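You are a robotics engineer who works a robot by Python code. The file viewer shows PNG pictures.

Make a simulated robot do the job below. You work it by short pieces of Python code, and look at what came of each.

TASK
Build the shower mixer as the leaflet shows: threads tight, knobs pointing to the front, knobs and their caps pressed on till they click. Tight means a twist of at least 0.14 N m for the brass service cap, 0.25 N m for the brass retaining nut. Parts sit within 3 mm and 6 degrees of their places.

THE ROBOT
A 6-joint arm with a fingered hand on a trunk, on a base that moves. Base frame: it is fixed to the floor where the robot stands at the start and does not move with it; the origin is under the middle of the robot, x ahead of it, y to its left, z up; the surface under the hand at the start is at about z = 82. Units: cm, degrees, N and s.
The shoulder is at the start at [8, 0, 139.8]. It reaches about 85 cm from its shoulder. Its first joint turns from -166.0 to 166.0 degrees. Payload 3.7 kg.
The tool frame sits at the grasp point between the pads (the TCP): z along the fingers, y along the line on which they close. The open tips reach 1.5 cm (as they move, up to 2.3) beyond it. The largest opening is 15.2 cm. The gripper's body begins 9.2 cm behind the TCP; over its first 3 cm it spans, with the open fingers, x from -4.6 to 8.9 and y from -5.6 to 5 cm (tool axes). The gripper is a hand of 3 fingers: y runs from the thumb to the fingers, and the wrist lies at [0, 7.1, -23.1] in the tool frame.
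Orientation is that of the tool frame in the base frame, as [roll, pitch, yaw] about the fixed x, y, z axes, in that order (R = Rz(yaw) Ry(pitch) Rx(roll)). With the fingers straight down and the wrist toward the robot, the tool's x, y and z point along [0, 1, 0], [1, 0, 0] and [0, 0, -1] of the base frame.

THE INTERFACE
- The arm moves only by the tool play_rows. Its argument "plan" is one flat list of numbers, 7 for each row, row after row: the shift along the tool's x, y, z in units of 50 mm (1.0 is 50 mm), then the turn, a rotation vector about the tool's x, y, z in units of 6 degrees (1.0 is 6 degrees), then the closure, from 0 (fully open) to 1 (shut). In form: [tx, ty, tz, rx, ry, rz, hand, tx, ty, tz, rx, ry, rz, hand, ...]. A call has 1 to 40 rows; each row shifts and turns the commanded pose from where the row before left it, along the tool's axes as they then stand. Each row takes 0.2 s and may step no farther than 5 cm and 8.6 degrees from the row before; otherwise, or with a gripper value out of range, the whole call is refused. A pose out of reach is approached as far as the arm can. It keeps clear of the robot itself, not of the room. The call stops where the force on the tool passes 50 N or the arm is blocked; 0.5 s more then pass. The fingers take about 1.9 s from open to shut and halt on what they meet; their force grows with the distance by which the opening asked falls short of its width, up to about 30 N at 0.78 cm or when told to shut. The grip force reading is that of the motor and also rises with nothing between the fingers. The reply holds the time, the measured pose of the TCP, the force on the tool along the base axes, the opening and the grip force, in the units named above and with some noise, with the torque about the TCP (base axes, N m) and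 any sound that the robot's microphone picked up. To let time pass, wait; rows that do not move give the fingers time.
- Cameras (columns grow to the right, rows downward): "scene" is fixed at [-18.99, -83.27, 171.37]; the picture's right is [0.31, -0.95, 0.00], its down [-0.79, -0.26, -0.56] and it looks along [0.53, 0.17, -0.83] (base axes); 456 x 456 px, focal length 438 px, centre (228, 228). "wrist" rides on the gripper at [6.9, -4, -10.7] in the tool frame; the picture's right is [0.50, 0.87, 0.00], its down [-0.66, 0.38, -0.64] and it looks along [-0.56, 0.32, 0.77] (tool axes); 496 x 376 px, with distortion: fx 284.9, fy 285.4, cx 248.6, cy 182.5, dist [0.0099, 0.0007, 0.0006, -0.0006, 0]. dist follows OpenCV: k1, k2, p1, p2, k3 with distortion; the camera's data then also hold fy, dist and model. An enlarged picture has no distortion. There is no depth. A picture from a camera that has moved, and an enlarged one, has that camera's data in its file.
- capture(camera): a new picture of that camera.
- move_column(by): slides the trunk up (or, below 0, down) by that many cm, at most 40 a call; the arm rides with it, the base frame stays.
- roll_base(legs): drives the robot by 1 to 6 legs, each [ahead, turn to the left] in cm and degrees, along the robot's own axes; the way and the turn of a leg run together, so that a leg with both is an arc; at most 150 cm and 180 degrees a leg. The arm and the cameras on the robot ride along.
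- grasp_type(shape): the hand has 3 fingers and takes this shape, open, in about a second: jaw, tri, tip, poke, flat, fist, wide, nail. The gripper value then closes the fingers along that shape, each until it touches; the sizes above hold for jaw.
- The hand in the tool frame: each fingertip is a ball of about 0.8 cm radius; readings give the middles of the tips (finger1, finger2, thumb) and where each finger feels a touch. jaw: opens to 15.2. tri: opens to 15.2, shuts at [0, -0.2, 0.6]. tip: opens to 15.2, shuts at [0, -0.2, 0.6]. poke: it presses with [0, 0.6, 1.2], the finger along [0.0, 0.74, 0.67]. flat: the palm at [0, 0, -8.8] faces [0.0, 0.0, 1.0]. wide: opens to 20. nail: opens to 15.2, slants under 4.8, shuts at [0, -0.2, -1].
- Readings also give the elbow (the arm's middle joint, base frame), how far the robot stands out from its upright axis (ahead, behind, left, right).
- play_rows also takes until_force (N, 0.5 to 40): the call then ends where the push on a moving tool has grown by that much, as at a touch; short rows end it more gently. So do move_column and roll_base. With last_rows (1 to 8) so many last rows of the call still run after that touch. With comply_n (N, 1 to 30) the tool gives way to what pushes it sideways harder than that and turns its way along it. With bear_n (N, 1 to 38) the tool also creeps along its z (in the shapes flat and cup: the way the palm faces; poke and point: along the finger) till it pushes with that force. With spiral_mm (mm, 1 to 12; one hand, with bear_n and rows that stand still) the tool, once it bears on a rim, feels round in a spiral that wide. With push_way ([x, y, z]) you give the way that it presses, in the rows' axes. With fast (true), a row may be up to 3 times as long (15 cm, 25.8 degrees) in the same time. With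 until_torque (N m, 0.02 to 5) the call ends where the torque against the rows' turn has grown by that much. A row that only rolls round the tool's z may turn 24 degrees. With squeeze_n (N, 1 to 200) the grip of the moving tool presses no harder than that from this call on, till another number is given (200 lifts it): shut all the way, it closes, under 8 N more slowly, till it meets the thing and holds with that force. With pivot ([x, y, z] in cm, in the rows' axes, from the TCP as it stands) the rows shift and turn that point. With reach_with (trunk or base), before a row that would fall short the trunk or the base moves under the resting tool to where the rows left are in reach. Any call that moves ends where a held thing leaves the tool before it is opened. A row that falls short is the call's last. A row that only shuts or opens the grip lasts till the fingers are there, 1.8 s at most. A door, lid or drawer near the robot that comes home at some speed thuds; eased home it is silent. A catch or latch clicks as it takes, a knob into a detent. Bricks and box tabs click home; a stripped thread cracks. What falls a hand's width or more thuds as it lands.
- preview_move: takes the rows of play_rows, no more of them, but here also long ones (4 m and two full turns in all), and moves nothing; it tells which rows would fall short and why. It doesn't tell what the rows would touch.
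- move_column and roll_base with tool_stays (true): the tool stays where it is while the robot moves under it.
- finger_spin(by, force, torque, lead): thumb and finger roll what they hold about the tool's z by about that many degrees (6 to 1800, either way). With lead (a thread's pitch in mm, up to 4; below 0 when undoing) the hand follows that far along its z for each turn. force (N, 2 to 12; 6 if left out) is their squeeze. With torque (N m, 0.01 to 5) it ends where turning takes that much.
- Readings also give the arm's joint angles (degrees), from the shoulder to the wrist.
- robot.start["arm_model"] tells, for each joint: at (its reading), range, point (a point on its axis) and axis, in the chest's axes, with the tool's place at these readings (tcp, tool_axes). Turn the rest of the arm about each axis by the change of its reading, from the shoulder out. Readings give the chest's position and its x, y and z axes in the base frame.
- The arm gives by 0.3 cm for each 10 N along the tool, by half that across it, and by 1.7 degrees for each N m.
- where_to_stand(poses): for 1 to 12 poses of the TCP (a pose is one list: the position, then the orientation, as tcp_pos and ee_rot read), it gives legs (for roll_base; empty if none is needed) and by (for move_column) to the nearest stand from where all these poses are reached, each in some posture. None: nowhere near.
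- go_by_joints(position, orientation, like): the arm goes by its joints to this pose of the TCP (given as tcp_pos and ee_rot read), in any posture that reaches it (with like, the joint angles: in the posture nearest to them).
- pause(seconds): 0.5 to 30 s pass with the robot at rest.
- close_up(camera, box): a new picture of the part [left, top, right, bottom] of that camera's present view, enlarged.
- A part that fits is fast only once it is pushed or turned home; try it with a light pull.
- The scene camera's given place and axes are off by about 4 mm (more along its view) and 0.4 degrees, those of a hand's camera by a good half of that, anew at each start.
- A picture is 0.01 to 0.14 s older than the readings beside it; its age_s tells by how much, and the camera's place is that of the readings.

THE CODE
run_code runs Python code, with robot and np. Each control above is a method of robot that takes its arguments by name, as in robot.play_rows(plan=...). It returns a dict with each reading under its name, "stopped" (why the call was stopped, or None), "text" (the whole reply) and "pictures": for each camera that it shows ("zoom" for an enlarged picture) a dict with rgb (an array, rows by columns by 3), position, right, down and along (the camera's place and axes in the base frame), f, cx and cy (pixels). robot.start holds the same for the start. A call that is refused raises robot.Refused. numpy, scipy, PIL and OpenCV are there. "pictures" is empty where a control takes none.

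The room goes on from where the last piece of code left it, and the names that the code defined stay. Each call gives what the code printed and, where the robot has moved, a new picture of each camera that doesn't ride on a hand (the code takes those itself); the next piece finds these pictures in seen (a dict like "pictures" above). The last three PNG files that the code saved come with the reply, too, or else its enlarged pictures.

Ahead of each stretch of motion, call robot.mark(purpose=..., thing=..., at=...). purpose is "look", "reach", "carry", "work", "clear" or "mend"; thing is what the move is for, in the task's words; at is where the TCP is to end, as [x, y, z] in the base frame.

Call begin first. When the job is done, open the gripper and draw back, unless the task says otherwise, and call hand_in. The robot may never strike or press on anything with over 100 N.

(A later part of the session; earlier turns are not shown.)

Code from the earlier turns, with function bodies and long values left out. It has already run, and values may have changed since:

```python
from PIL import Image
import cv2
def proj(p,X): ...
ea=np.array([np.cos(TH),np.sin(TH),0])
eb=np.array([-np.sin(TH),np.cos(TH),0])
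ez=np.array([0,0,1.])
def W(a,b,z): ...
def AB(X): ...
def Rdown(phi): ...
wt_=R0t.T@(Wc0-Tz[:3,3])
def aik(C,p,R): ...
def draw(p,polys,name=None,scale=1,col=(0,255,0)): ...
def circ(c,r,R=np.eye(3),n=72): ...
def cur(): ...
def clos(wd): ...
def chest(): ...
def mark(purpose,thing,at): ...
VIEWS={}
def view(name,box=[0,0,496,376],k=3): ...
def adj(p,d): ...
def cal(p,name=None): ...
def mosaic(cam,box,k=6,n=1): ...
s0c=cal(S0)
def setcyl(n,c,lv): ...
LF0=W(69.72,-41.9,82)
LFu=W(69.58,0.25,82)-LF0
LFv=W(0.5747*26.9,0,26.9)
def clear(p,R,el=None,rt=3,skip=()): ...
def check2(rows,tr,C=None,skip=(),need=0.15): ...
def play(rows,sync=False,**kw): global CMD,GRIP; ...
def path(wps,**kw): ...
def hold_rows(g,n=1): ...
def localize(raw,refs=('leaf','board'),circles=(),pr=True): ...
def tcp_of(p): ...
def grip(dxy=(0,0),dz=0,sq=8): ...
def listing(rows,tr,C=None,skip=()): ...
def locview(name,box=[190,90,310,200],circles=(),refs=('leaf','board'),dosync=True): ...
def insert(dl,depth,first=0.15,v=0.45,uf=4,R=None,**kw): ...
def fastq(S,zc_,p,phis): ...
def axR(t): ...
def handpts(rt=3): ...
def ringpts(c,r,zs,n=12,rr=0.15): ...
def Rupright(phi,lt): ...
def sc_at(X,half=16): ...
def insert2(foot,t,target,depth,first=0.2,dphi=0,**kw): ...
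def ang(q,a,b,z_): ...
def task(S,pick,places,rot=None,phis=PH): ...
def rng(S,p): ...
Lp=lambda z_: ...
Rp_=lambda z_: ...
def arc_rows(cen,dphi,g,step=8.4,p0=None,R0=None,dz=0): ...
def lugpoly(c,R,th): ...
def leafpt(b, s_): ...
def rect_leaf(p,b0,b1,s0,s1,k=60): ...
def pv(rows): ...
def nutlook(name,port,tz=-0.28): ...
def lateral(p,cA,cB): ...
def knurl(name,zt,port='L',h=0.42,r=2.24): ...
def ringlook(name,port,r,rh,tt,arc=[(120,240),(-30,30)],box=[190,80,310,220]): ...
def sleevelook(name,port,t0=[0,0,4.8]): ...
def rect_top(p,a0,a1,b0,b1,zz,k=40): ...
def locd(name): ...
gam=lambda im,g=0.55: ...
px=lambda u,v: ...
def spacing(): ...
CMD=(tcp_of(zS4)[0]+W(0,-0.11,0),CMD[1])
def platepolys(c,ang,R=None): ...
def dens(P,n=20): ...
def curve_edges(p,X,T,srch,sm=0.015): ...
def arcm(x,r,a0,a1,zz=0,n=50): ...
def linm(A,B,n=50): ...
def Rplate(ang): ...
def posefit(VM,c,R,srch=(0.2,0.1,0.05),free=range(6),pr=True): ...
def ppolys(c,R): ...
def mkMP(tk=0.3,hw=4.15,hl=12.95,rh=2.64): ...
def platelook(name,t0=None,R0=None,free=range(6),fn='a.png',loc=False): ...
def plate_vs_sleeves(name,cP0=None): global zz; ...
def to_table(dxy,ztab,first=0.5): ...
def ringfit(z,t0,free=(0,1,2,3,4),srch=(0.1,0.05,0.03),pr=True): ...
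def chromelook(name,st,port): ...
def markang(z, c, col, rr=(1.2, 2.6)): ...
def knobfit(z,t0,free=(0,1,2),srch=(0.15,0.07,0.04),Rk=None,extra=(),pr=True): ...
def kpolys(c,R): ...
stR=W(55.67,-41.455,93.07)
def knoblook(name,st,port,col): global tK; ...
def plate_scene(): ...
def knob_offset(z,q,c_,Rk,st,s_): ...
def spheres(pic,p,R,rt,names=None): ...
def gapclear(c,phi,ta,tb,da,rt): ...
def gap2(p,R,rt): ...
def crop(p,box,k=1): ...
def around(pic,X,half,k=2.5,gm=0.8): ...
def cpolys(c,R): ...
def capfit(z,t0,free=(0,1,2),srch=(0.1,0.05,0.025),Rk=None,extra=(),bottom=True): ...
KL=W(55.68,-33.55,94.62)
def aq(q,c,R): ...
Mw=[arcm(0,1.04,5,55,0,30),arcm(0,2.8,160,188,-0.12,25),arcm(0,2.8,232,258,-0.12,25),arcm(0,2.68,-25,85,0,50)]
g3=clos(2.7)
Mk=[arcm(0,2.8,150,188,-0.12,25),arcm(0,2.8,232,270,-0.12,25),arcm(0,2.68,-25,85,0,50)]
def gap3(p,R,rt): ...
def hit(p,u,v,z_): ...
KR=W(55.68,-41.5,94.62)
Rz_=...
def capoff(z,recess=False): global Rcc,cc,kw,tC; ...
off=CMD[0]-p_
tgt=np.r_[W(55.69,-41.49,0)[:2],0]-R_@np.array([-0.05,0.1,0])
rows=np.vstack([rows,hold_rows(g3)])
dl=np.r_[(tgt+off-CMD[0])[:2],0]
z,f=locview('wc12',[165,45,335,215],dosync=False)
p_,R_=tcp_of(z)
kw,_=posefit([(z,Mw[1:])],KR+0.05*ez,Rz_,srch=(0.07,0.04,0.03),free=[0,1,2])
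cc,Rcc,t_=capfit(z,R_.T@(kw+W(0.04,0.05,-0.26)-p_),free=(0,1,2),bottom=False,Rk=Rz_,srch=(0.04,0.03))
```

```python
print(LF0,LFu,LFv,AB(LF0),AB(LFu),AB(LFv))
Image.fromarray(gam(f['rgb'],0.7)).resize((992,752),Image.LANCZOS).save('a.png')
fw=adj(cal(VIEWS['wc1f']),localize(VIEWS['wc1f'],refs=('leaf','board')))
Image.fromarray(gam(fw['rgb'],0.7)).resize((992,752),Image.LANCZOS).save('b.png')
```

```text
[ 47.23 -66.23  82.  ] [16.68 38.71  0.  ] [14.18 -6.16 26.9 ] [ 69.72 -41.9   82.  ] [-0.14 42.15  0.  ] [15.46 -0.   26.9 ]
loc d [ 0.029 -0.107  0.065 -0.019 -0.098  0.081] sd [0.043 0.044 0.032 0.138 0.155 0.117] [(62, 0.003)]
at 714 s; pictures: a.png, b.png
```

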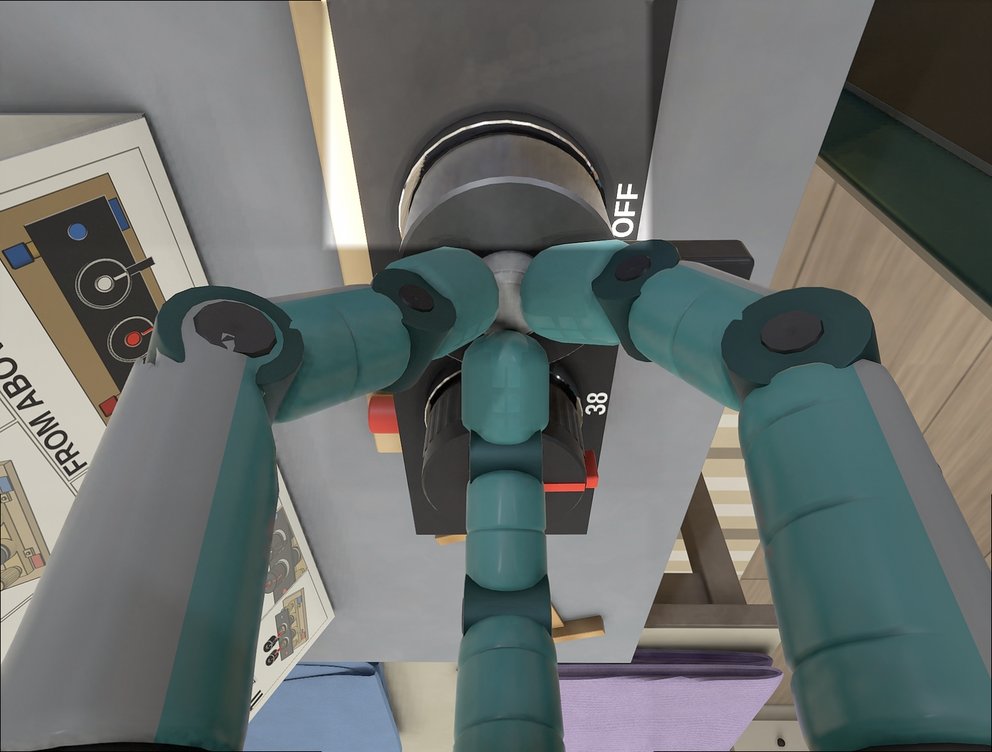

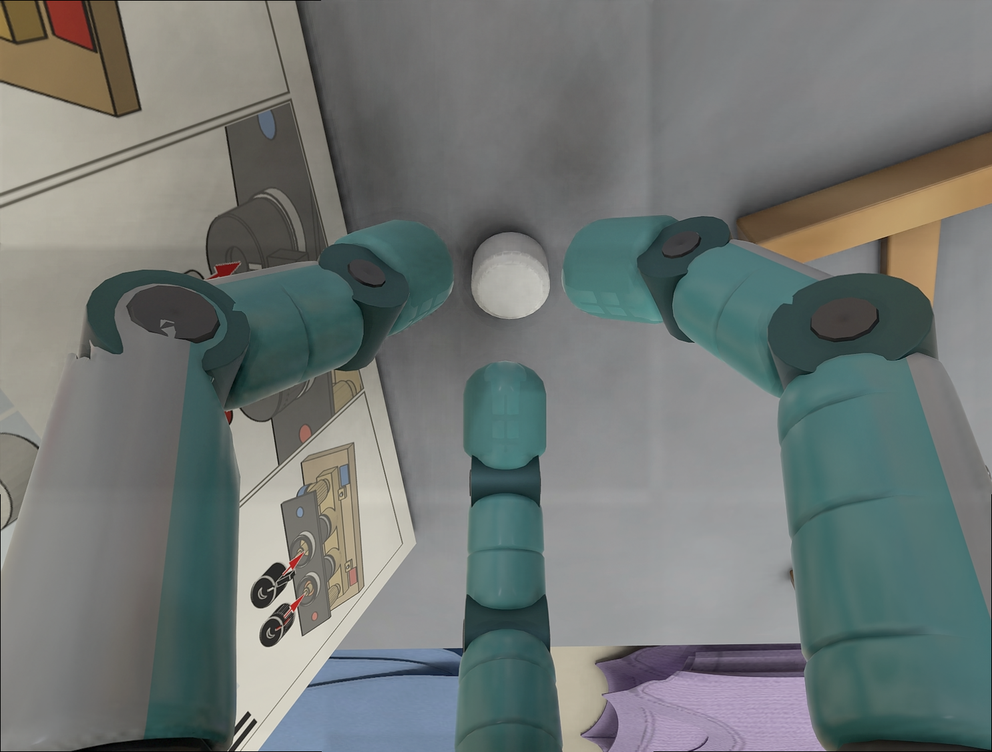

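```python
n_=np.hypot(0.575,1)
def leafX(b,s): return (69.58+0.575*s/n_)*ea+b*eb+(82+s/n_)*ez
cands=[]
for k,v in VIEWS.items():
    try: p=cal(v)
    except Exception: continue
    X=np.array([leafX(b,s) for b in (-9,-17) for s in (1.5,7)]); uv=proj(p,X); h,w=p['rgb'].shape[:2]
    dep=(X-p['position'])@p['along']
    if (dep>0).all() and (uv[:,0]>0).all() and (uv[:,0]<w).all() and (uv[:,1]>0).all() and (uv[:,1]<h).all():
        im=rect_leaf(p,-9,-17,1.5,7,10).astype(float); teal=((im[...,1]-im[...,0])>15).mean()
        a=abs(np.cross(np.r_[uv[1]-uv[0],0],np.r_[uv[2]-uv[0],0])[2])/(8*5.5); cands.append((round(np.sqrt(a),1),round(teal,2),k))
cands.sort(reverse=True); print([c for c in cands if c[1]<0.05][:12])
sc=cal(mosaic('scene',[130,110,215,185],k=6))
Image.fromarray(gam(rect_leaf(sc,-8,-31,0.5,10.5,50),0.8)).save('a.png')
best=[c[2] for c in cands if c[1]<0.02][:4]
ims=[gam(rect_leaf(cal(VIEWS[k]),-8,-18,0.5,8.5,55),0.7) for k in best]
Image.fromarray(np.vstack([np.hstack(ims[:2]),np.hstack(ims[2:4])])).save('b.png')
```

```text
[(np.float64(34.3), np.float64(0.0), 'v0'), (np.float64(29.5), np.float64(0.0), 'v2'), (np.float64(29.1), np.float64(0.0), 'v1'), (np.float64(29.0), np.float64(0.0), 'h8f'), (np.float64(26.6), np.float64(0.03), 'h4f'), (np.float64(21.4), np.float64(0.0), 'N7f'), (np.float64(21.0), np.float64(0.0), 'O4f'), (np.float64(20.3), np.float64(0.0), 'L4f'), (np.float64(20.3), np.float64(0.0), 'L3f'), (np.float64(20.2), np.float64(0.0), 'L2f'), (np.float64(20.1), np.float64(0.0), 'O3f'), (np.float64(20.0), np.float64(0.0), 'O2f')]
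at 714 s; pictures: a.png, b.png
```

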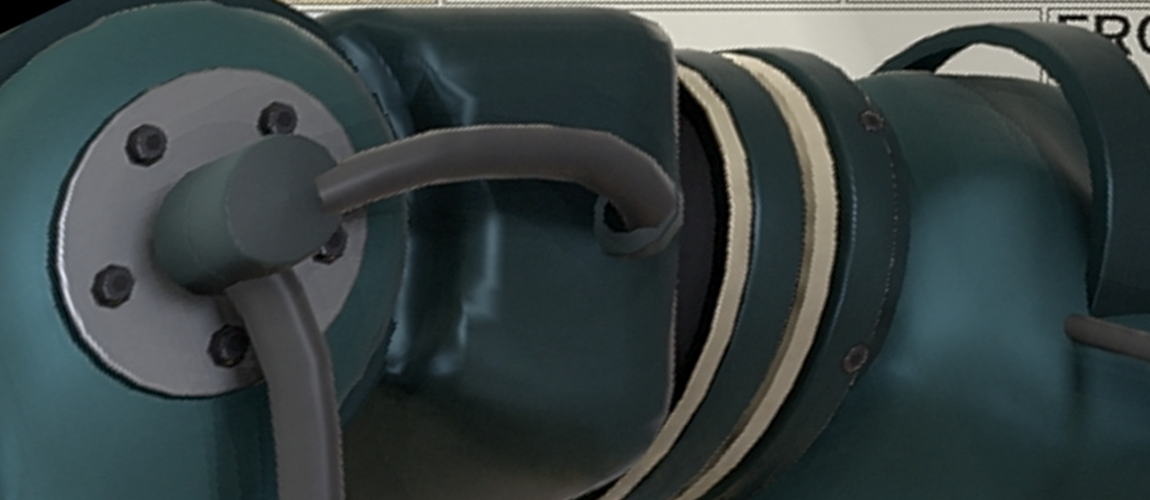

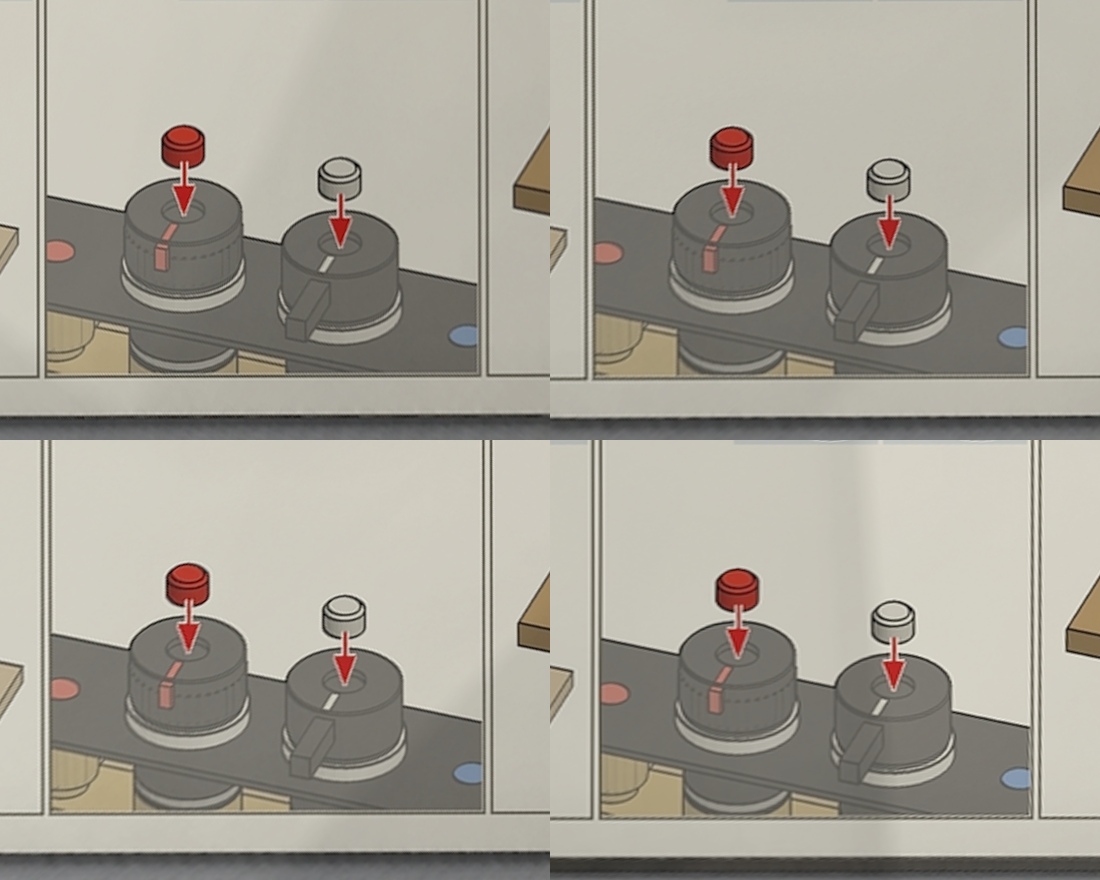

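```python
from scipy.optimize import minimize
from scipy.ndimage import gaussian_filter
K=130
def fitpanel(name,show=None):
    im=rect_leaf(cal(VIEWS[name]),-8.5,-17.2,1.3,6.5,K); g=im.astype(float).mean(2)
    dark=gaussian_filter(g,6)-gaussian_filter(g,1.2)
    imf=im.astype(float); ys,xs=np.mgrid[:im.shape[0],:im.shape[1]]
    return im,dark
im,dark=fitpanel('v0')
Image.fromarray(gam(im,0.7)).save('a.png'); print(im.shape)
Image.fromarray(np.clip(dark*25,0,255).astype(np.uint8)).save('b.png')
```

```text
(676, 1131, 3)
at 714 s; pictures: a.png, b.png
```

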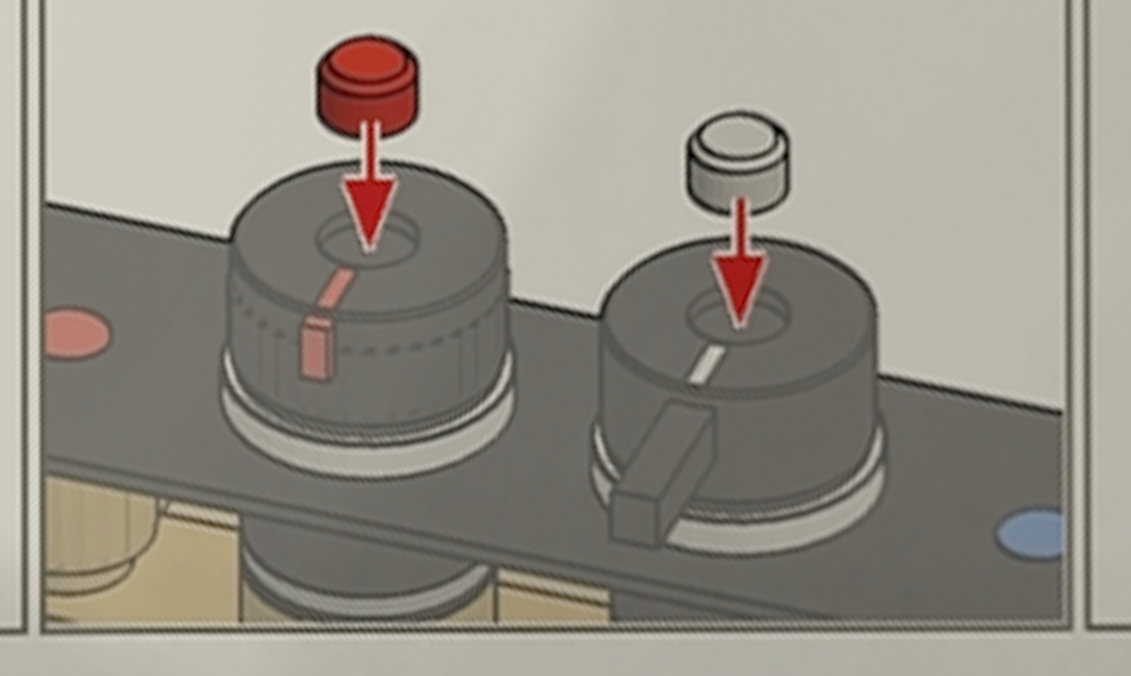

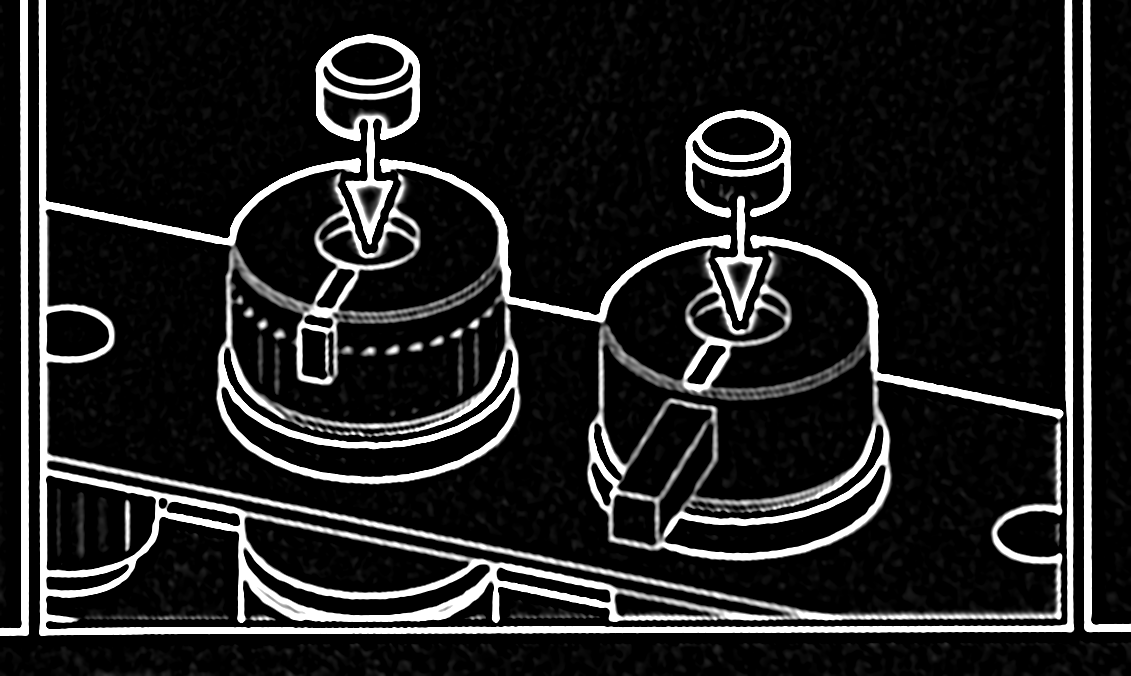

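```python
setcyl('capOnR',np.r_[stR[:2],94.6],[(1.0,1.0)])
camS=cal(s0c)['position'] if False else np.array([-19.17,-83.19,171.96])
def segd(a0,a1,b0,b1):
    A=np.linspace(a0,a1,60); B=np.linspace(b0,b1,40); return np.linalg.norm(A[:,None]-B[None],axis=2).min()
C=chest(); sh=(C@np.array([8,0,0,1.]))[:3]
for a,b,z_ in ((63,-55,99),(65,-55,99),(66,-56,100),(67,-54,100),(68,-56,101),(70,-56,101)):
    for phi in (235,242,250):
        p=W(a,b,z_); R=Rdown(phi); q_,m,el=aik(C,p,R)
        if q_ is None: continue
        wr=p+R@wt_; vis=min(min(segd(camS,X,el,wr),segd(camS,X,sh,el)-2,segd(camS,X,wr,p)) for X in (KR,KL))
        cam=p+R@np.array([6.9,-4,-10.7]); d=KR+0.5*ez-cam; dr=R.T@d
        u=dr@[0.5,0.87,0]/(dr@[-0.56,0.32,0.77]); v=dr@[-0.66,0.38,-0.64]/(dr@[-0.56,0.32,0.77])
        print(a,b,z_,phi,'m',round(m),'vis',round(vis,1),'px',round(248+285*u),round(182+285*v),'elev',round(np.degrees(np.arcsin(-d[2]/np.linalg.norm(d)))),clear(p,R,el,6))
```

```text
63 -55 99 235 m 12 vis 2.6 px 347 257 elev 33 (7.73, 'f2tip-plateOn')
63 -55 99 242 m 6 vis 2.3 px 326 263 elev 33 (7.45, 'f2tip-plateOn')
63 -55 99 250 m -2 vis 1.9 px 303 269 elev 32 (7.17, 'f2tip-knobOnR')
65 -55 99 235 m 13 vis 2.3 px 371 256 elev 32 (8.75, 'f2tip-plateOn')
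65 -55 99 242 m 6 vis 2.0 px 349 264 elev 32 (8.34, 'f2tip-plateOn')
65 -55 99 250 m -1 vis 1.6 px 324 271 elev 31 (7.93, 'f2tip-plateOn')
66 -56 100 235 m 11 vis 1.8 px 376 253 elev 33 (10.14, 'f2tip-plateOn')
66 -56 100 242 m 5 vis 1.4 px 354 261 elev 32 (9.72, 'f2tip-plateOn')
66 -56 100 250 m -2 vis 1.0 px 328 268 elev 32 (9.28, 'f2tip-plateOn')
67 -54 100 235 m 14 vis 2.5 px 393 238 elev 34 (9.9, 'f1tip-plateOn')
67 -54 100 242 m 8 vis 2.3 px 371 248 elev 34 (10.31, 'f2tip-plateOn')
67 -54 100 250 m 1 vis 2.0 px 346 257 elev 33 (9.73, 'f2tip-knobOnR')
68 -56 101 235 m 11 vis 1.6 px 395 243 elev 33 (12.04, 'f1tip-plateOn')
68 -56 101 242 m 5 vis 1.4 px 371 253 elev 33 (11.71, 'f2tip-plateOn')
68 -56 101 250 m -2 vis 1.0 px 345 262 elev 32 (11.21, 'f2tip-plateOn')
70 -56 101 235 m 12 vis 1.4 px 417 241 elev 32 (10.88, 'f2tip-leaflet')
70 -56 101 242 m 6 vis 1.1 px 392 253 elev 32 (11.35, 'f2tip-leaflet')
70 -56 101 250 m -1 vis 0.8 px 364 264 elev 31 (11.97, 'f2tip-leaflet')
at 714 s; pictures: none, as the robot has not moved
```

```python
p0=CMD[0]; pe=W(62.5,-55,100)
rows,tr=path([(p0+0.5*ez,None,clos(2.9)),(p0+3.5*ez+W(0.3,-0.6,0),None,clos(5.5)),(pe,Rdown(238),0.0)],v=3.0,blend=2)
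ok=check2(rows,tr,skip=('capOnR','knobOnR')); listing(rows,tr)
if ok:
    mark('clear','white cap',pe); play(rows,squeeze_n=200)
    zf=cal(view('fin',[215,170,400,345],k=6)); ff=cal(view('finf',k=3))
    Image.fromarray(gam(zf['rgb'],0.65)).save('a.png'); Image.fromarray(gam(ff['rgb'],0.7)).resize((992,752),Image.LANCZOS).save('b.png')
```

```text
rows 12 joint margin (7.4, array([ -59.,   -5.,    0.,  140.,  -31., -104., -145.])) clear (0.92, 'f1tip-leverR') elbow z 107 | every row is in reach
[ 55.7  -41.46  96.23] 240 m 12 [ 135.  -99. -137.] (-0.65, 'f1tip-capOnR')
[ 55.7  -41.46  96.45] 240 m 12 [ 135.  -99. -137.] (0.02, 'f1tip-capOnR')
[ 55.76 -41.57  97.17] 240 m 11 [ 136. -100. -138.] (0.92, 'f2tip-capOnR')
[ 55.92 -41.9   98.67] 240 m 9 [ 138. -103. -141.] (2.27, 'f2tip-capOnR')
[ 56.46 -42.98  99.61] 240 m 7 [ 140. -104. -145.] (2.96, 'f2tip-capOnR')
[ 57.41 -44.86  99.73] 240 m 8 [ 139. -103. -148.] (2.93, 'f2tip-capOnR')
[ 58.39 -46.81  99.78] 239 m 9 [ 138. -101. -151.] (3.21, 'f2tip-capOnR')
[ 59.37 -48.76  99.83] 239 m 10 [ 137. -100. -155.] (3.91, 'f2tip-capOnR')
[ 60.35 -50.71  99.88] 239 m 11 [ 136.  -99. -158.] (4.51, 'f2tip-knobOnR')
[ 61.32 -52.66  99.94] 238 m 12 [ 134.  -98. -160.] (5.42, 'f2tip-knobOnR')
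[ 62.19 -54.39  99.98] 238 m 9 [ 132.  -97. -163.] (6.43, 'f2tip-knobOnR')
[ 62.5 -55.  100. ] 238 m 9 [ 131.  -96. -163.] (6.82, 'f2tip-knobOnR')
t 717.8 tcp(ab) [ 62.5  -55.04 100.21] phi 238.0 tilt [ 0.1  -0.41] F(ab) [0.69 0.41 0.3 ] Tq [-0.02, 0.01, -0.01] w 14.92 gf 0.1 stop: None
    fingertips: [[7.27, 4.25, 0.62], [-7.32, 4.19, 0.58], [0.01, -8.43, 0.56]] | joint angles: [-29.2, 3.2, 0.0, 131.3, -15.5, -96.6, -163.3] | joints allow a turn about the tool's z of: [40.0, -10.0]
    meas-cmd [ 0.   -0.04  0.21] [-0.42  0.08  0.  ]
at 718 s; pictures: scene, a.png, b.png
```

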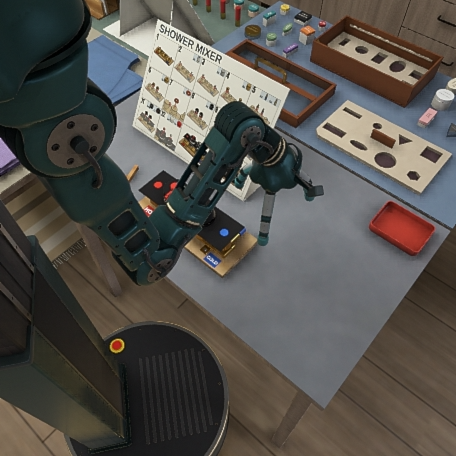

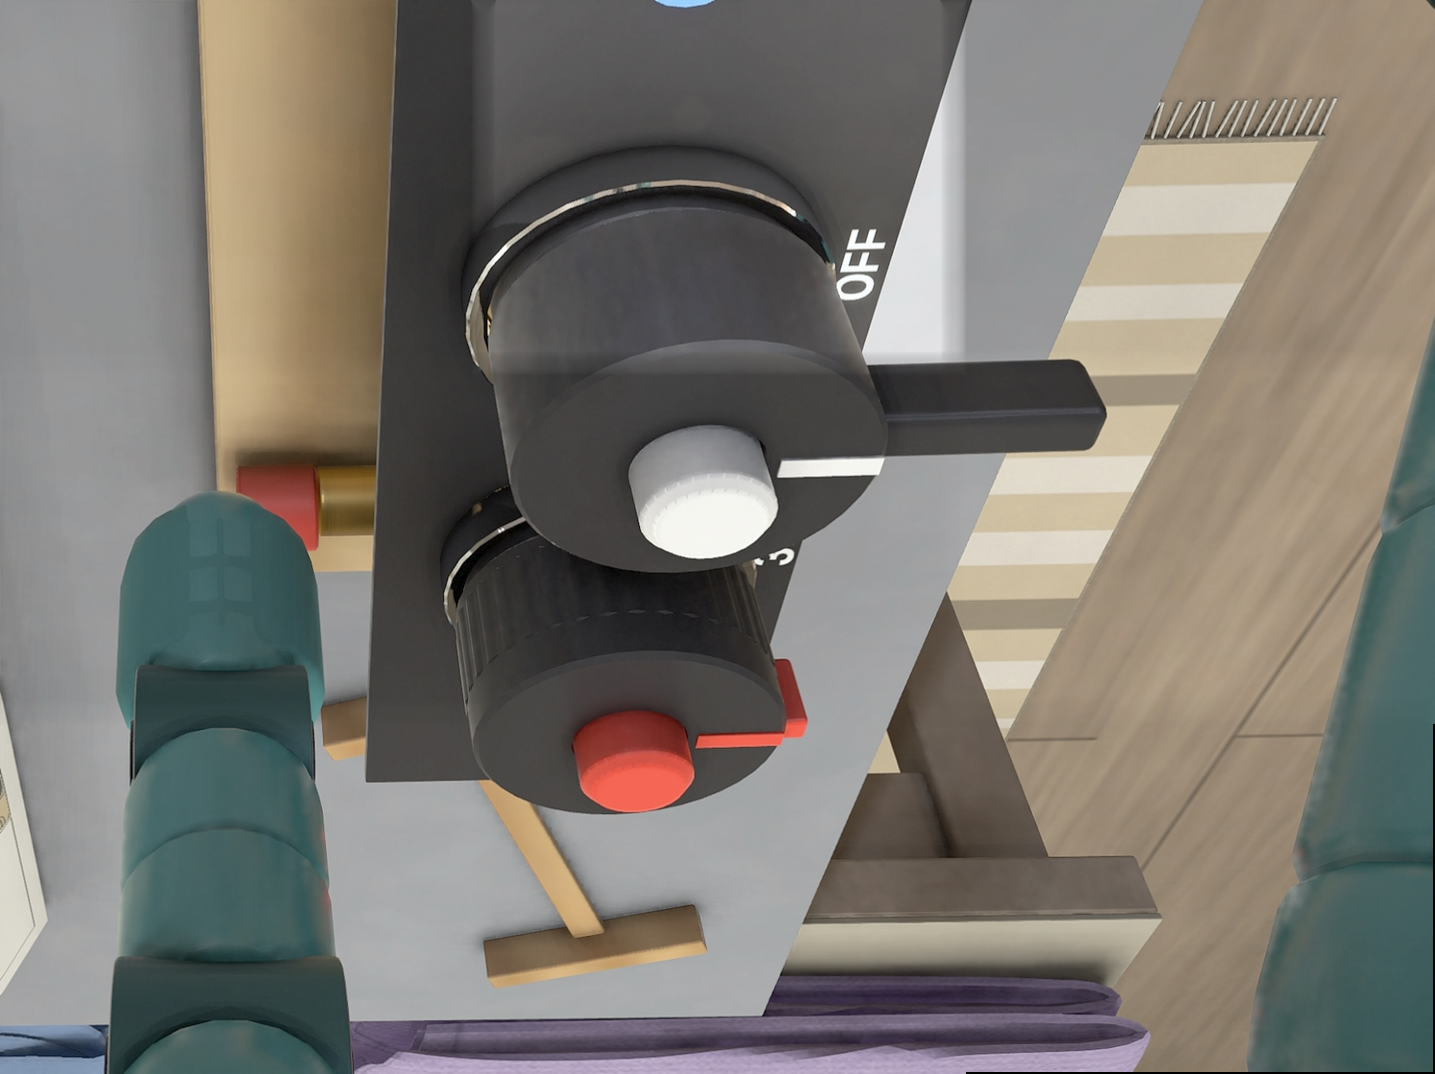

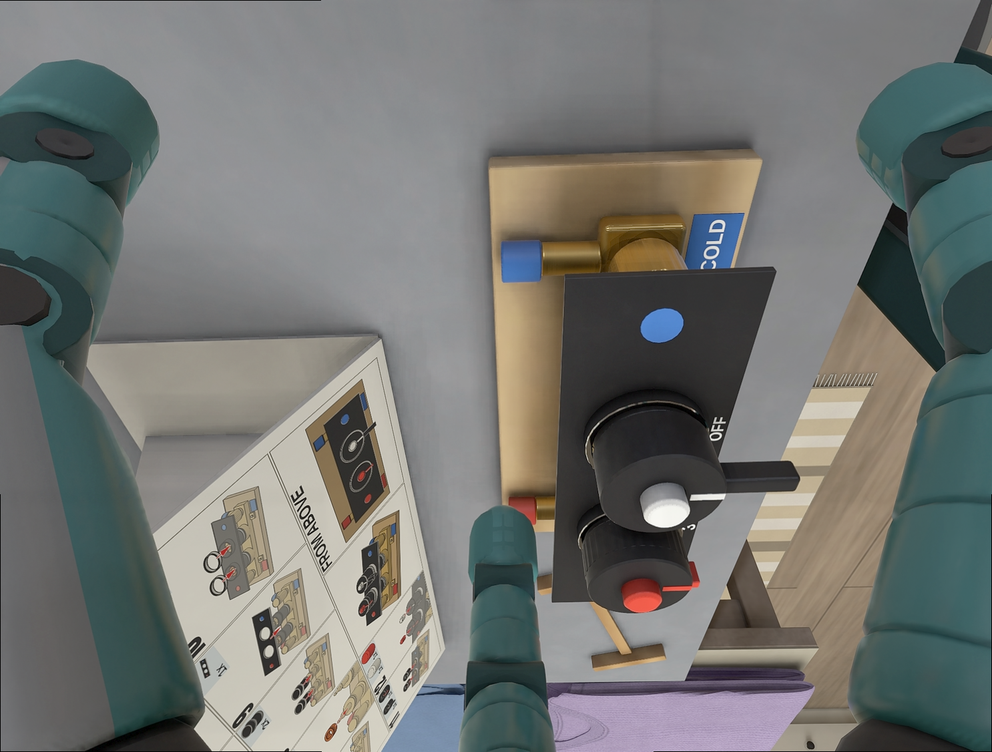

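```python
d=localize(VIEWS['finf'],refs=('leaf','board')); zF=adj(cal(VIEWS['fin']),d); fF=adj(cal(VIEWS['finf']),d)
PM=[linm([-12.5,-4.2,0],[12.5,-4.2,0]),linm([-12.5,4.2,0],[12.5,4.2,0]),linm([12.97,-4,0],[12.97,-1,0]),linm([-12.97,-4,0],[-12.97,4,0]),arcm(-10.5,0.9,0,360)]
cP,RP=posefit([(fF,PM)],W(55.817,-37.6,90.63),Rplate(90.3),free=[0,1,2,5],srch=(0.15,0.08,0.04))
Rf=Rdown(240)@np.diag([1,-1,-1.]); res={}
for nm,K0,dz0,arcs in (('R',KR,-0.26,[(-10,70)]),('L',KL,-0.37,[(-10,70)])):
    a0=aq(zF,K0,Rf)
    Mk_=[arcm(0,2.68,a0-60,a0+50,0,50),arcm(0,2.8,a0-60,a0+50,-0.12,50),arcm(0,2.8,a0+95,a0+150,-0.12,30),arcm(0,2.8,a0+205,a0+250,-0.12,30)]
    k_,_=posefit([(zF,Mk_)],K0,Rf,srch=(0.1,0.05,0.03),free=[0,1,2])
    k2,_=posefit([(zF,Mk_)],k_*[0,0,1]+K0*[1,1,0],Rf,srch=(0.1,0.05,0.03),free=[2])
    Mc_=[arcm(0,1.0,a0-70,a0+70,0.99,40),arcm(0,0.8,a0+130,a0+230,1.2,40),arcm(0,1.0,a0+85,a0+115,1.0,15),arcm(0,1.0,a0+245,a0+275,1.0,15)]
    c_,_=posefit([(zF,Mc_)],k_+dz0*ez,Rf,srch=(0.1,0.05,0.03),free=[2])
    res[nm]=(k_,c_); print(nm,'knob top above plate %.2f (xy fixed %.2f)'%(k_[2]-cP[2],k2[2]-cP[2]),'cap foot below knob top %.2f'%(k_[2]-c_[2]))
    markang(zF,k_,'w' if nm=='R' else 'r',rr=(1.4,2.55))
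P_=[];
for k_,c_ in res.values(): P_+=[circ(k_,2.68),circ(k_-0.12*ez,2.8),circ(k_,1.04)]+cpolys(c_,Rf)[1:]
g_=crop(zF,[400,120,940,840],1.6); g_['rgb']=gam(g_['rgb'],0.6); draw(g_,P_,'a.png')
g_=dict(fF); g_['rgb']=gam(fF['rgb'],0.7); draw(g_,[cP+X@RP.T for X,T in PM],'b.png',0.7)
```

```text
loc d [-0.09  -0.025 -0.079 -0.142  0.008 -0.073] sd [0.014 0.008 0.01  0.011 0.021 0.015] [(460, 0.004), (26, 0.006)]
c [ 55.795 -37.603  90.641] ang 90.49 normal lean [0. 0.] [(50, -0.001), (32, 0.006), (46, 0.001), (50, -0.005), (50, 0.0)]
c [ 55.683 -41.497  94.639] ang 240.00 normal lean [ 0. -0.] [(50, 0.007), (30, -0.003), (28, -0.0), (28, 0.002)]
c [ 55.68  -41.5    94.642] ang 240.00 normal lean [ 0. -0.] [(50, 0.008), (30, -0.002), (28, 0.001), (28, -0.002)]
c [ 55.683 -41.497  94.445] ang 240.00 normal lean [ 0. -0.] [(40, -0.004), (40, -0.005), (15, 0.012), (15, -0.015)]
R knob top above plate 4.00 (xy fixed 4.00) cap foot below knob top 0.19
  mark: polar 179.9, line 181.2
c [ 55.767 -33.844  94.799] ang 240.00 normal lean [ 0. -0.] [(47, 0.011), (39, -0.006), (20, -0.003), (28, 0.001)]
c [ 55.68  -33.55   94.792] ang 240.00 normal lean [ 0. -0.] [(49, 0.003), (43, -0.004), (25, 0.002), (29, -0.0)]
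c [ 55.767 -33.844  94.49 ] ang 240.00 normal lean [ 0. -0.] [(40, -0.004), (40, -0.003), (15, -0.012), (15, 0.002)]
L knob top above plate 4.16 (xy fixed 4.15) cap foot below knob top 0.31
  mark: polar 104.8, line 102.5
at 718 s; pictures: a.png, b.png
```

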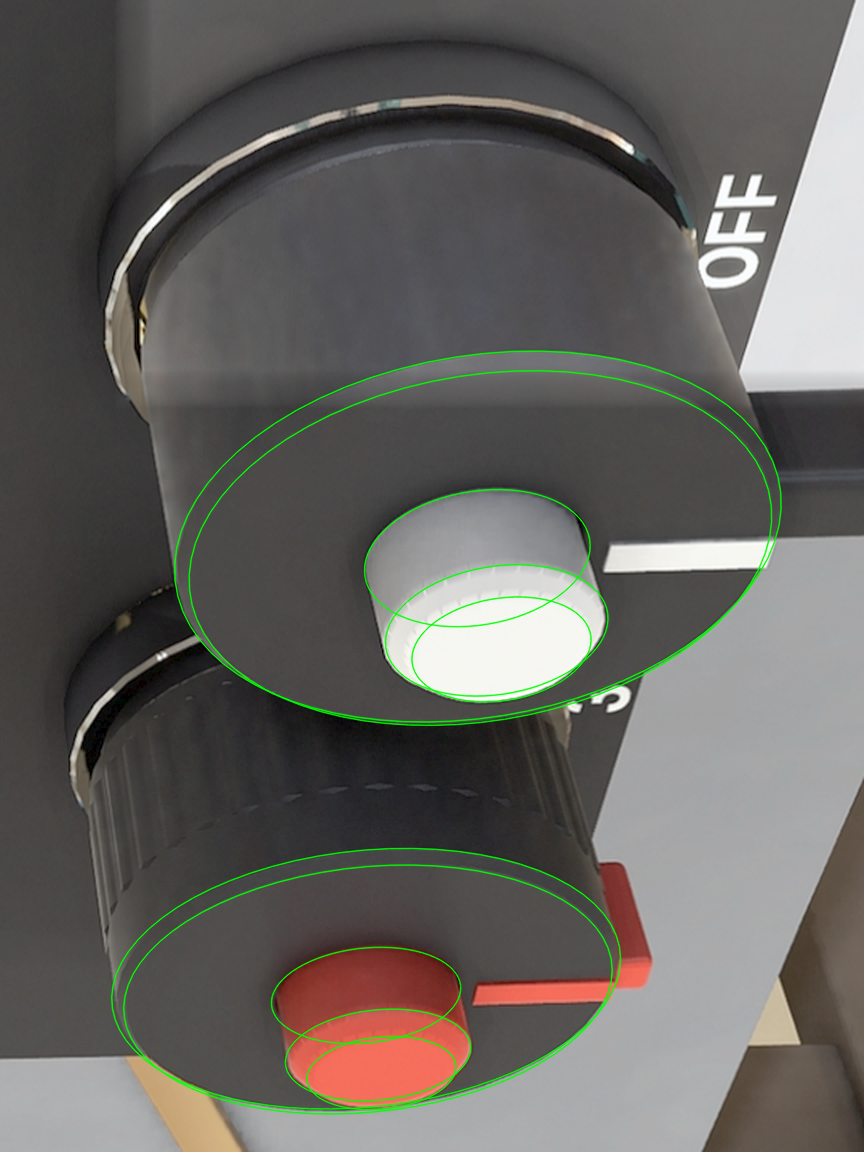

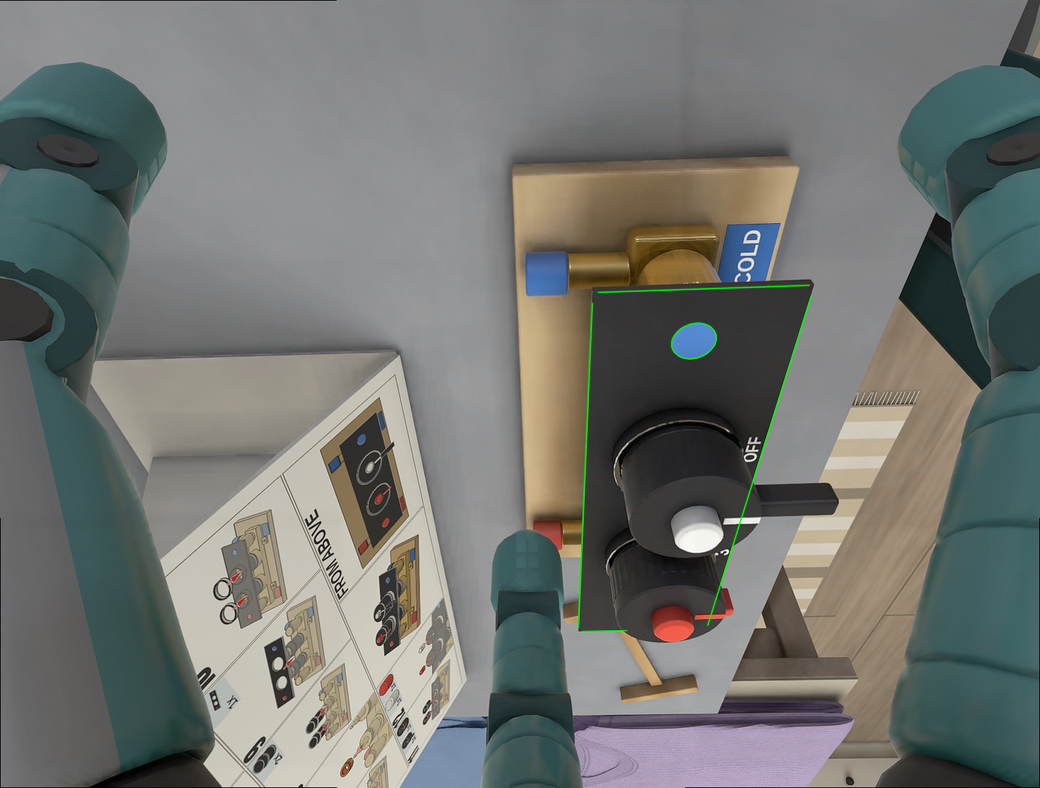

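```python
def bestviews(b0,b1,s0,s1):
    cands=[]
    for k,v in VIEWS.items():
        try: p=cal(v)
        except Exception: continue
        X=np.array([leafX(b,s) for b in (b0,b1) for s in (s0,s1)]); uv=proj(p,X); h,w=p['rgb'].shape[:2]
        dep=(X-p['position'])@p['along']
        if (dep>0).all() and (uv[:,0]>0).all() and (uv[:,0]<w).all() and (uv[:,1]>0).all() and (uv[:,1]<h).all():
            im=rect_leaf(p,b0,b1,s0,s1,10).astype(float); teal=((im[...,1]-im[...,0])>15).mean()
            a=abs(np.cross(np.r_[uv[1]-uv[0],0],np.r_[uv[2]-uv[0],0])[2])/abs((b1-b0)*(s1-s0)); cands.append((round(float(np.sqrt(a)),1),round(float(teal),2),k))
    return sorted([c for c in cands if c[1]<0.06],reverse=True)[:8]
bv=bestviews(-17,-29,1.5,9); print(bv)
Image.fromarray(gam(rect_leaf(cal(VIEWS[bv[0][2]]),-16.5,-29.5,1,10,95),0.7)).save('a.png')
Image.fromarray(gam(rect_leaf(cal(VIEWS[bv[1][2]]),-16.5,-29.5,1,10,95),0.7)).save('b.png')
```

```text
[(39.6, 0.04, 'v2'), (38.9, 0.02, 'v1'), (29.8, 0.01, 'v0'), (27.5, 0.04, 'N5f'), (27.4, 0.03, 'N8f'), (21.6, 0.01, 'b6f'), (21.3, 0.03, 'G13f'), (20.8, 0.04, 'G12f')]
at 718 s; pictures: a.png, b.png
```

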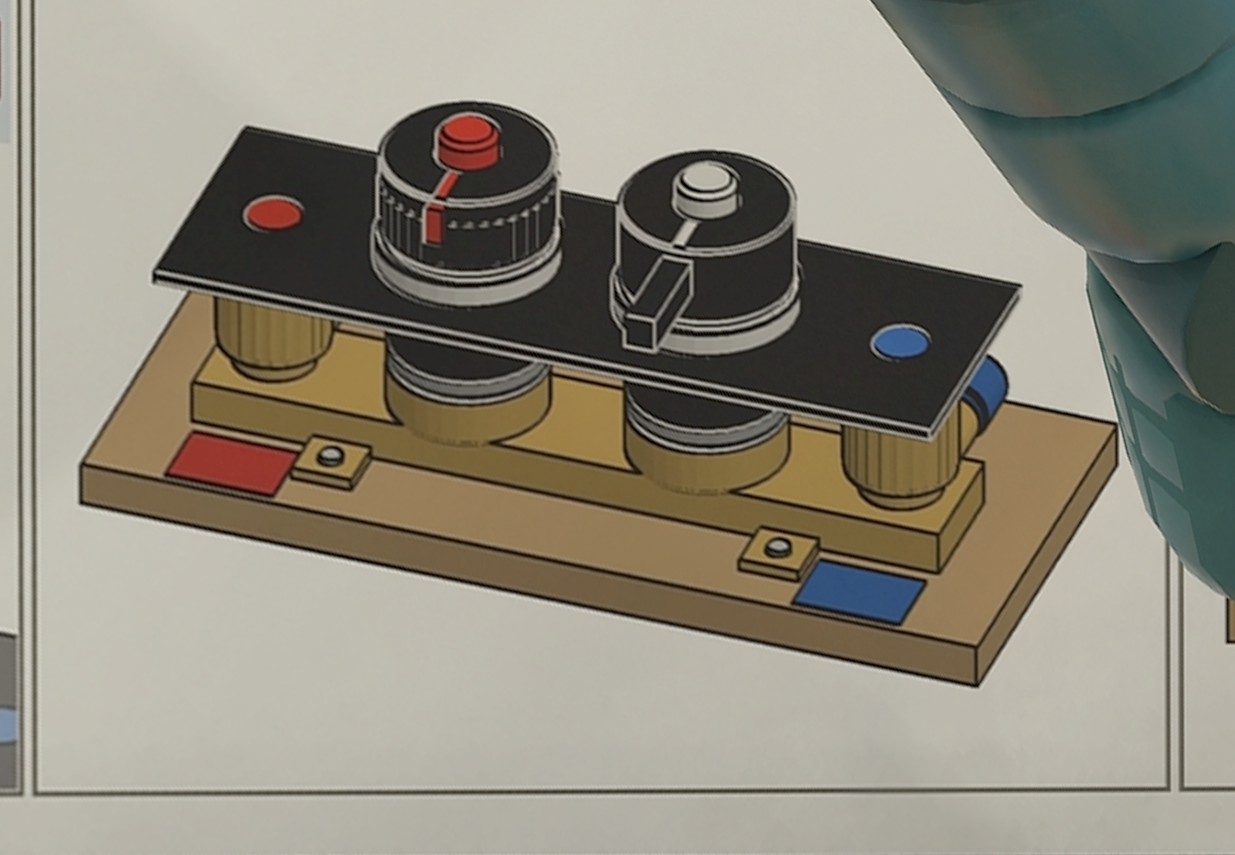

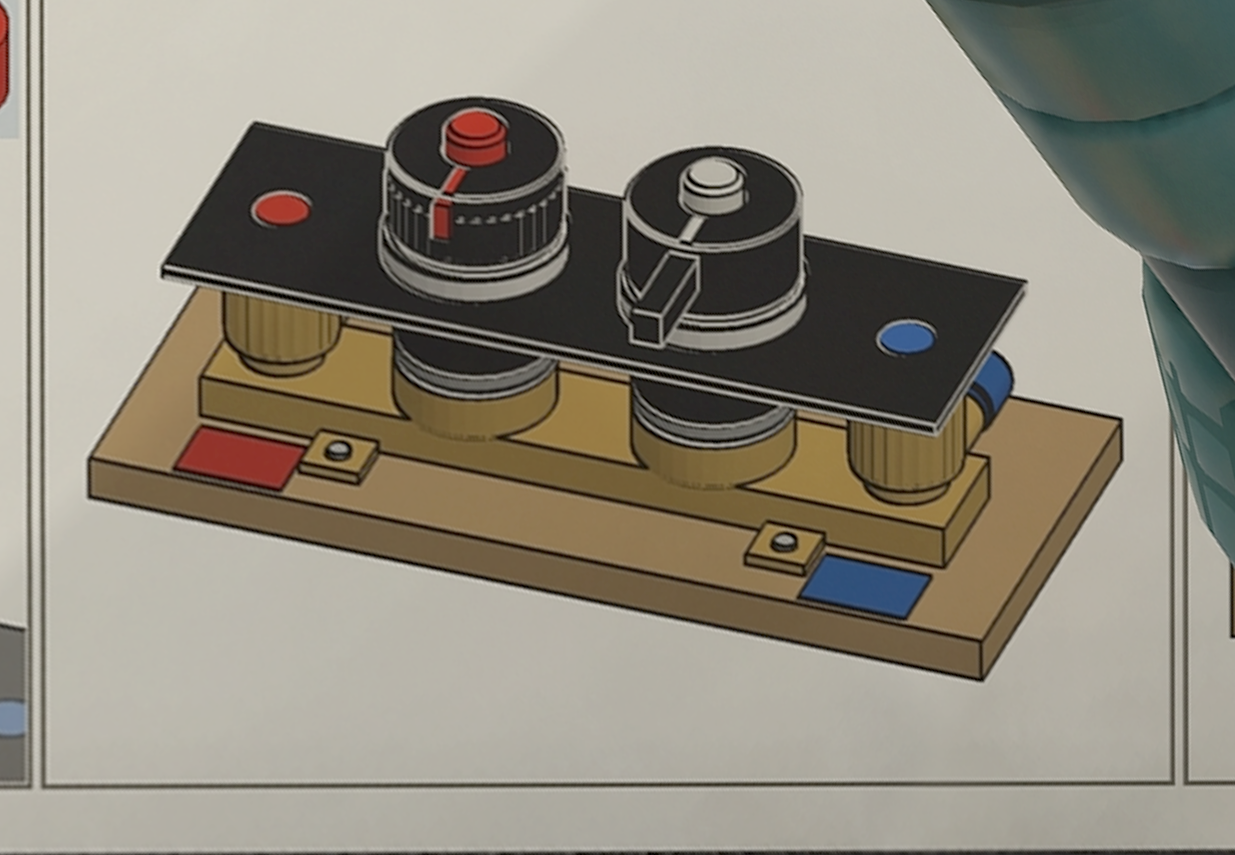

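```python
im=rect_leaf(cal(VIEWS['v2']),-16.5,-29.5,1,10,95)
pts3=np.array([[50.2,-22.55,83.75],[50.2,-52.55,83.75],[63.2,-52.55,83.75],[50.2,-22.55,82.25],[50.2,-52.55,82.25],[63.2,-52.55,82.25]])
pts2=np.array([[81,464],[976,647],[1116,424],[81,503],[976,686],[1116,463.]])
A=np.linalg.lstsq(np.c_[pts3[:3,:2],np.ones(3)],pts2[:3],rcond=None)[0]; kz=31.75*np.cos(np.radians(35))
def od(P): P=np.atleast_2d(P); return np.c_[P[:,:2],np.ones(len(P))]@A-np.c_[0*P[:,2],(P[:,2]-83.75)*kz]
t=np.linspace(0,2*np.pi,60); out=cv2.resize(gam(im,0.7)[60:400,330:850],None,fx=2.2,fy=2.2,interpolation=cv2.INTER_CUBIC)
for b,zk_,zc__ in ((-41.55,94.64,95.64),(-33.55,94.66,95.54)):
    for r_,z_ in ((2.68,zk_),(0.8,zc__),(3.0,90.64)):
        uv=(od(np.c_[55.7+r_*np.cos(t),b+r_*np.sin(t),z_+0*t])-[330,60]+0.5)*2.2-0.5
        cv2.polylines(out,[(uv*16).astype(np.int32)],False,(0,255,0),1,cv2.LINE_AA,4)
Image.fromarray(out).save('a.png'); print('px per mm of height',kz*2.2/10)
kL=res['L'][0]; ray=kL-zF['position']; kL=kL+ray*((-33.55-kL@eb)/(ray@eb)); print(AB(kL))
P=[hit(zF,u/1.6+400,v/1.6+120,kL[2]) for u,v in ((474,995),(606,991))]; dd=AB(P[1]-P[0]); print('red mark direction',np.degrees(np.arctan2(dd[1],dd[0]))%360)
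s_now=robot.capture(camera='scene')['pictures']['scene']['rgb']; s_0=robot.start['pictures']['scene']['rgb']
Image.fromarray(np.hstack([s_0,s_now])).resize((1368,684),Image.LANCZOS).save('b.png')
p_,R_=cur(); q_,m,el=aik(chest(),p_,R_); print(clear(p_,R_,el,8.4))
```

```text
px per mm of height 5.721777029358607
[ 55.7  -33.55  94.64]
red mark direction 181.84807007160552
(6.94, 'f2tip-knobOnR')
at 718 s; pictures: a.png, b.png
```

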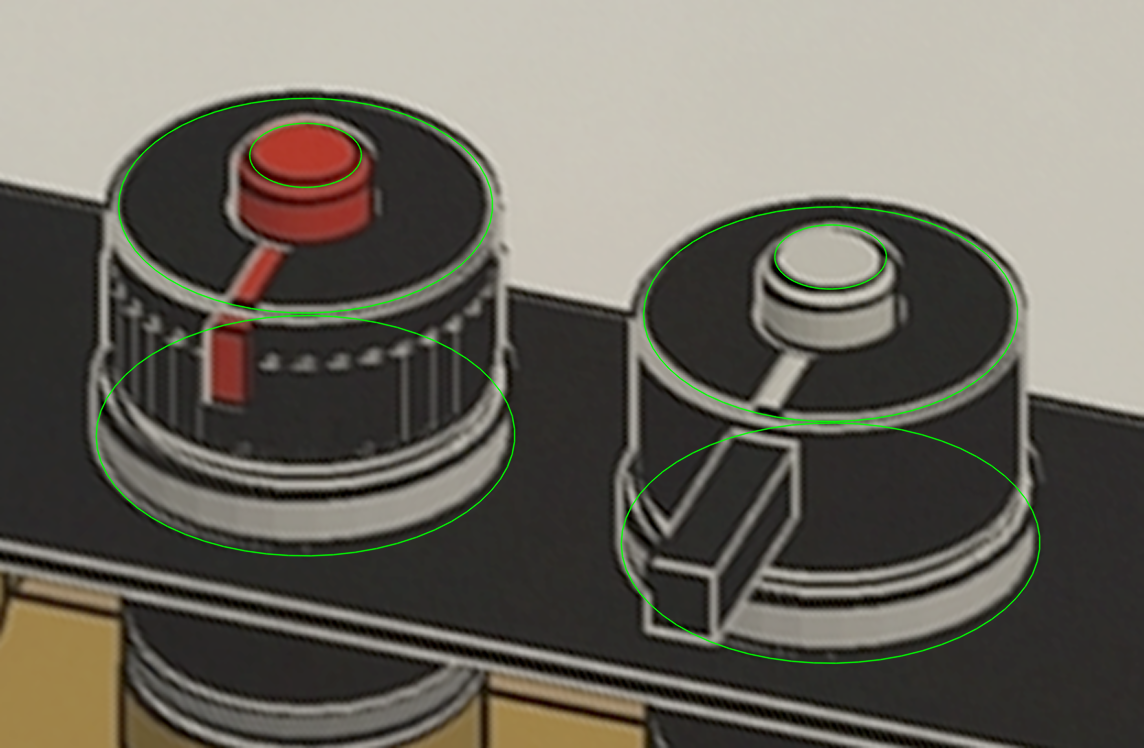

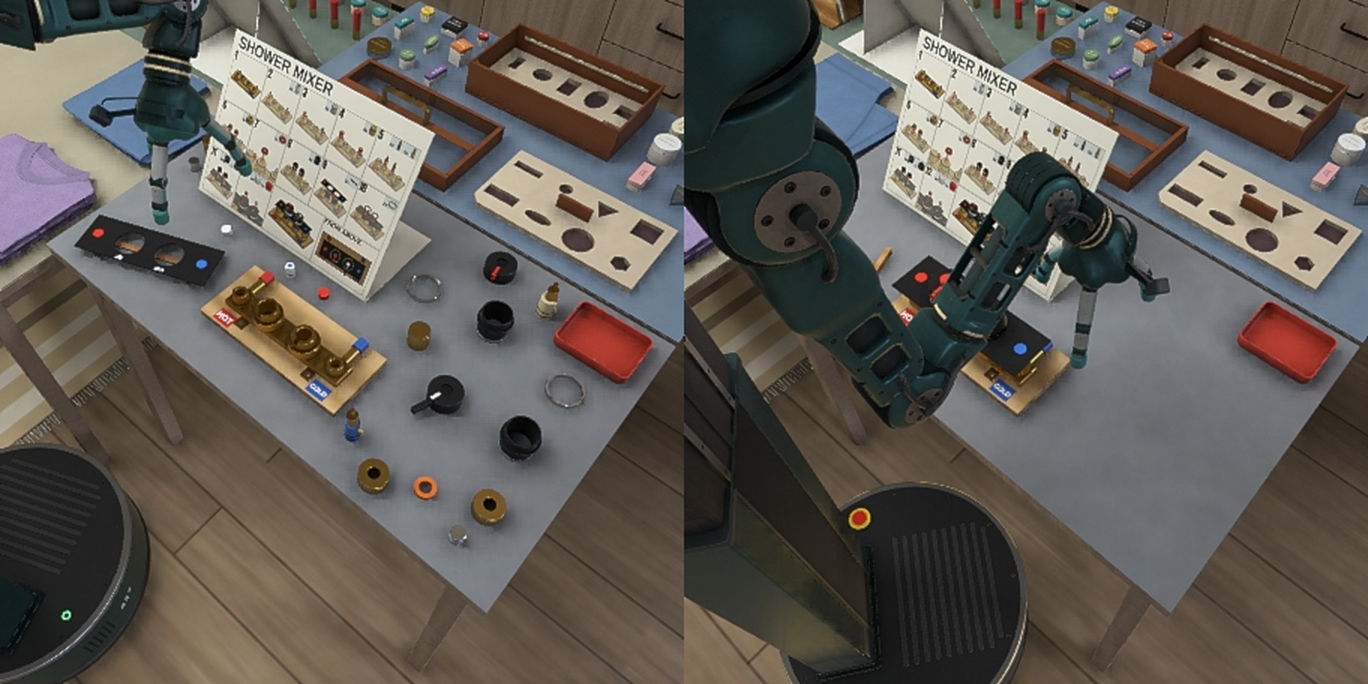

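Request:
hand_in()

```text
Handed in.
```

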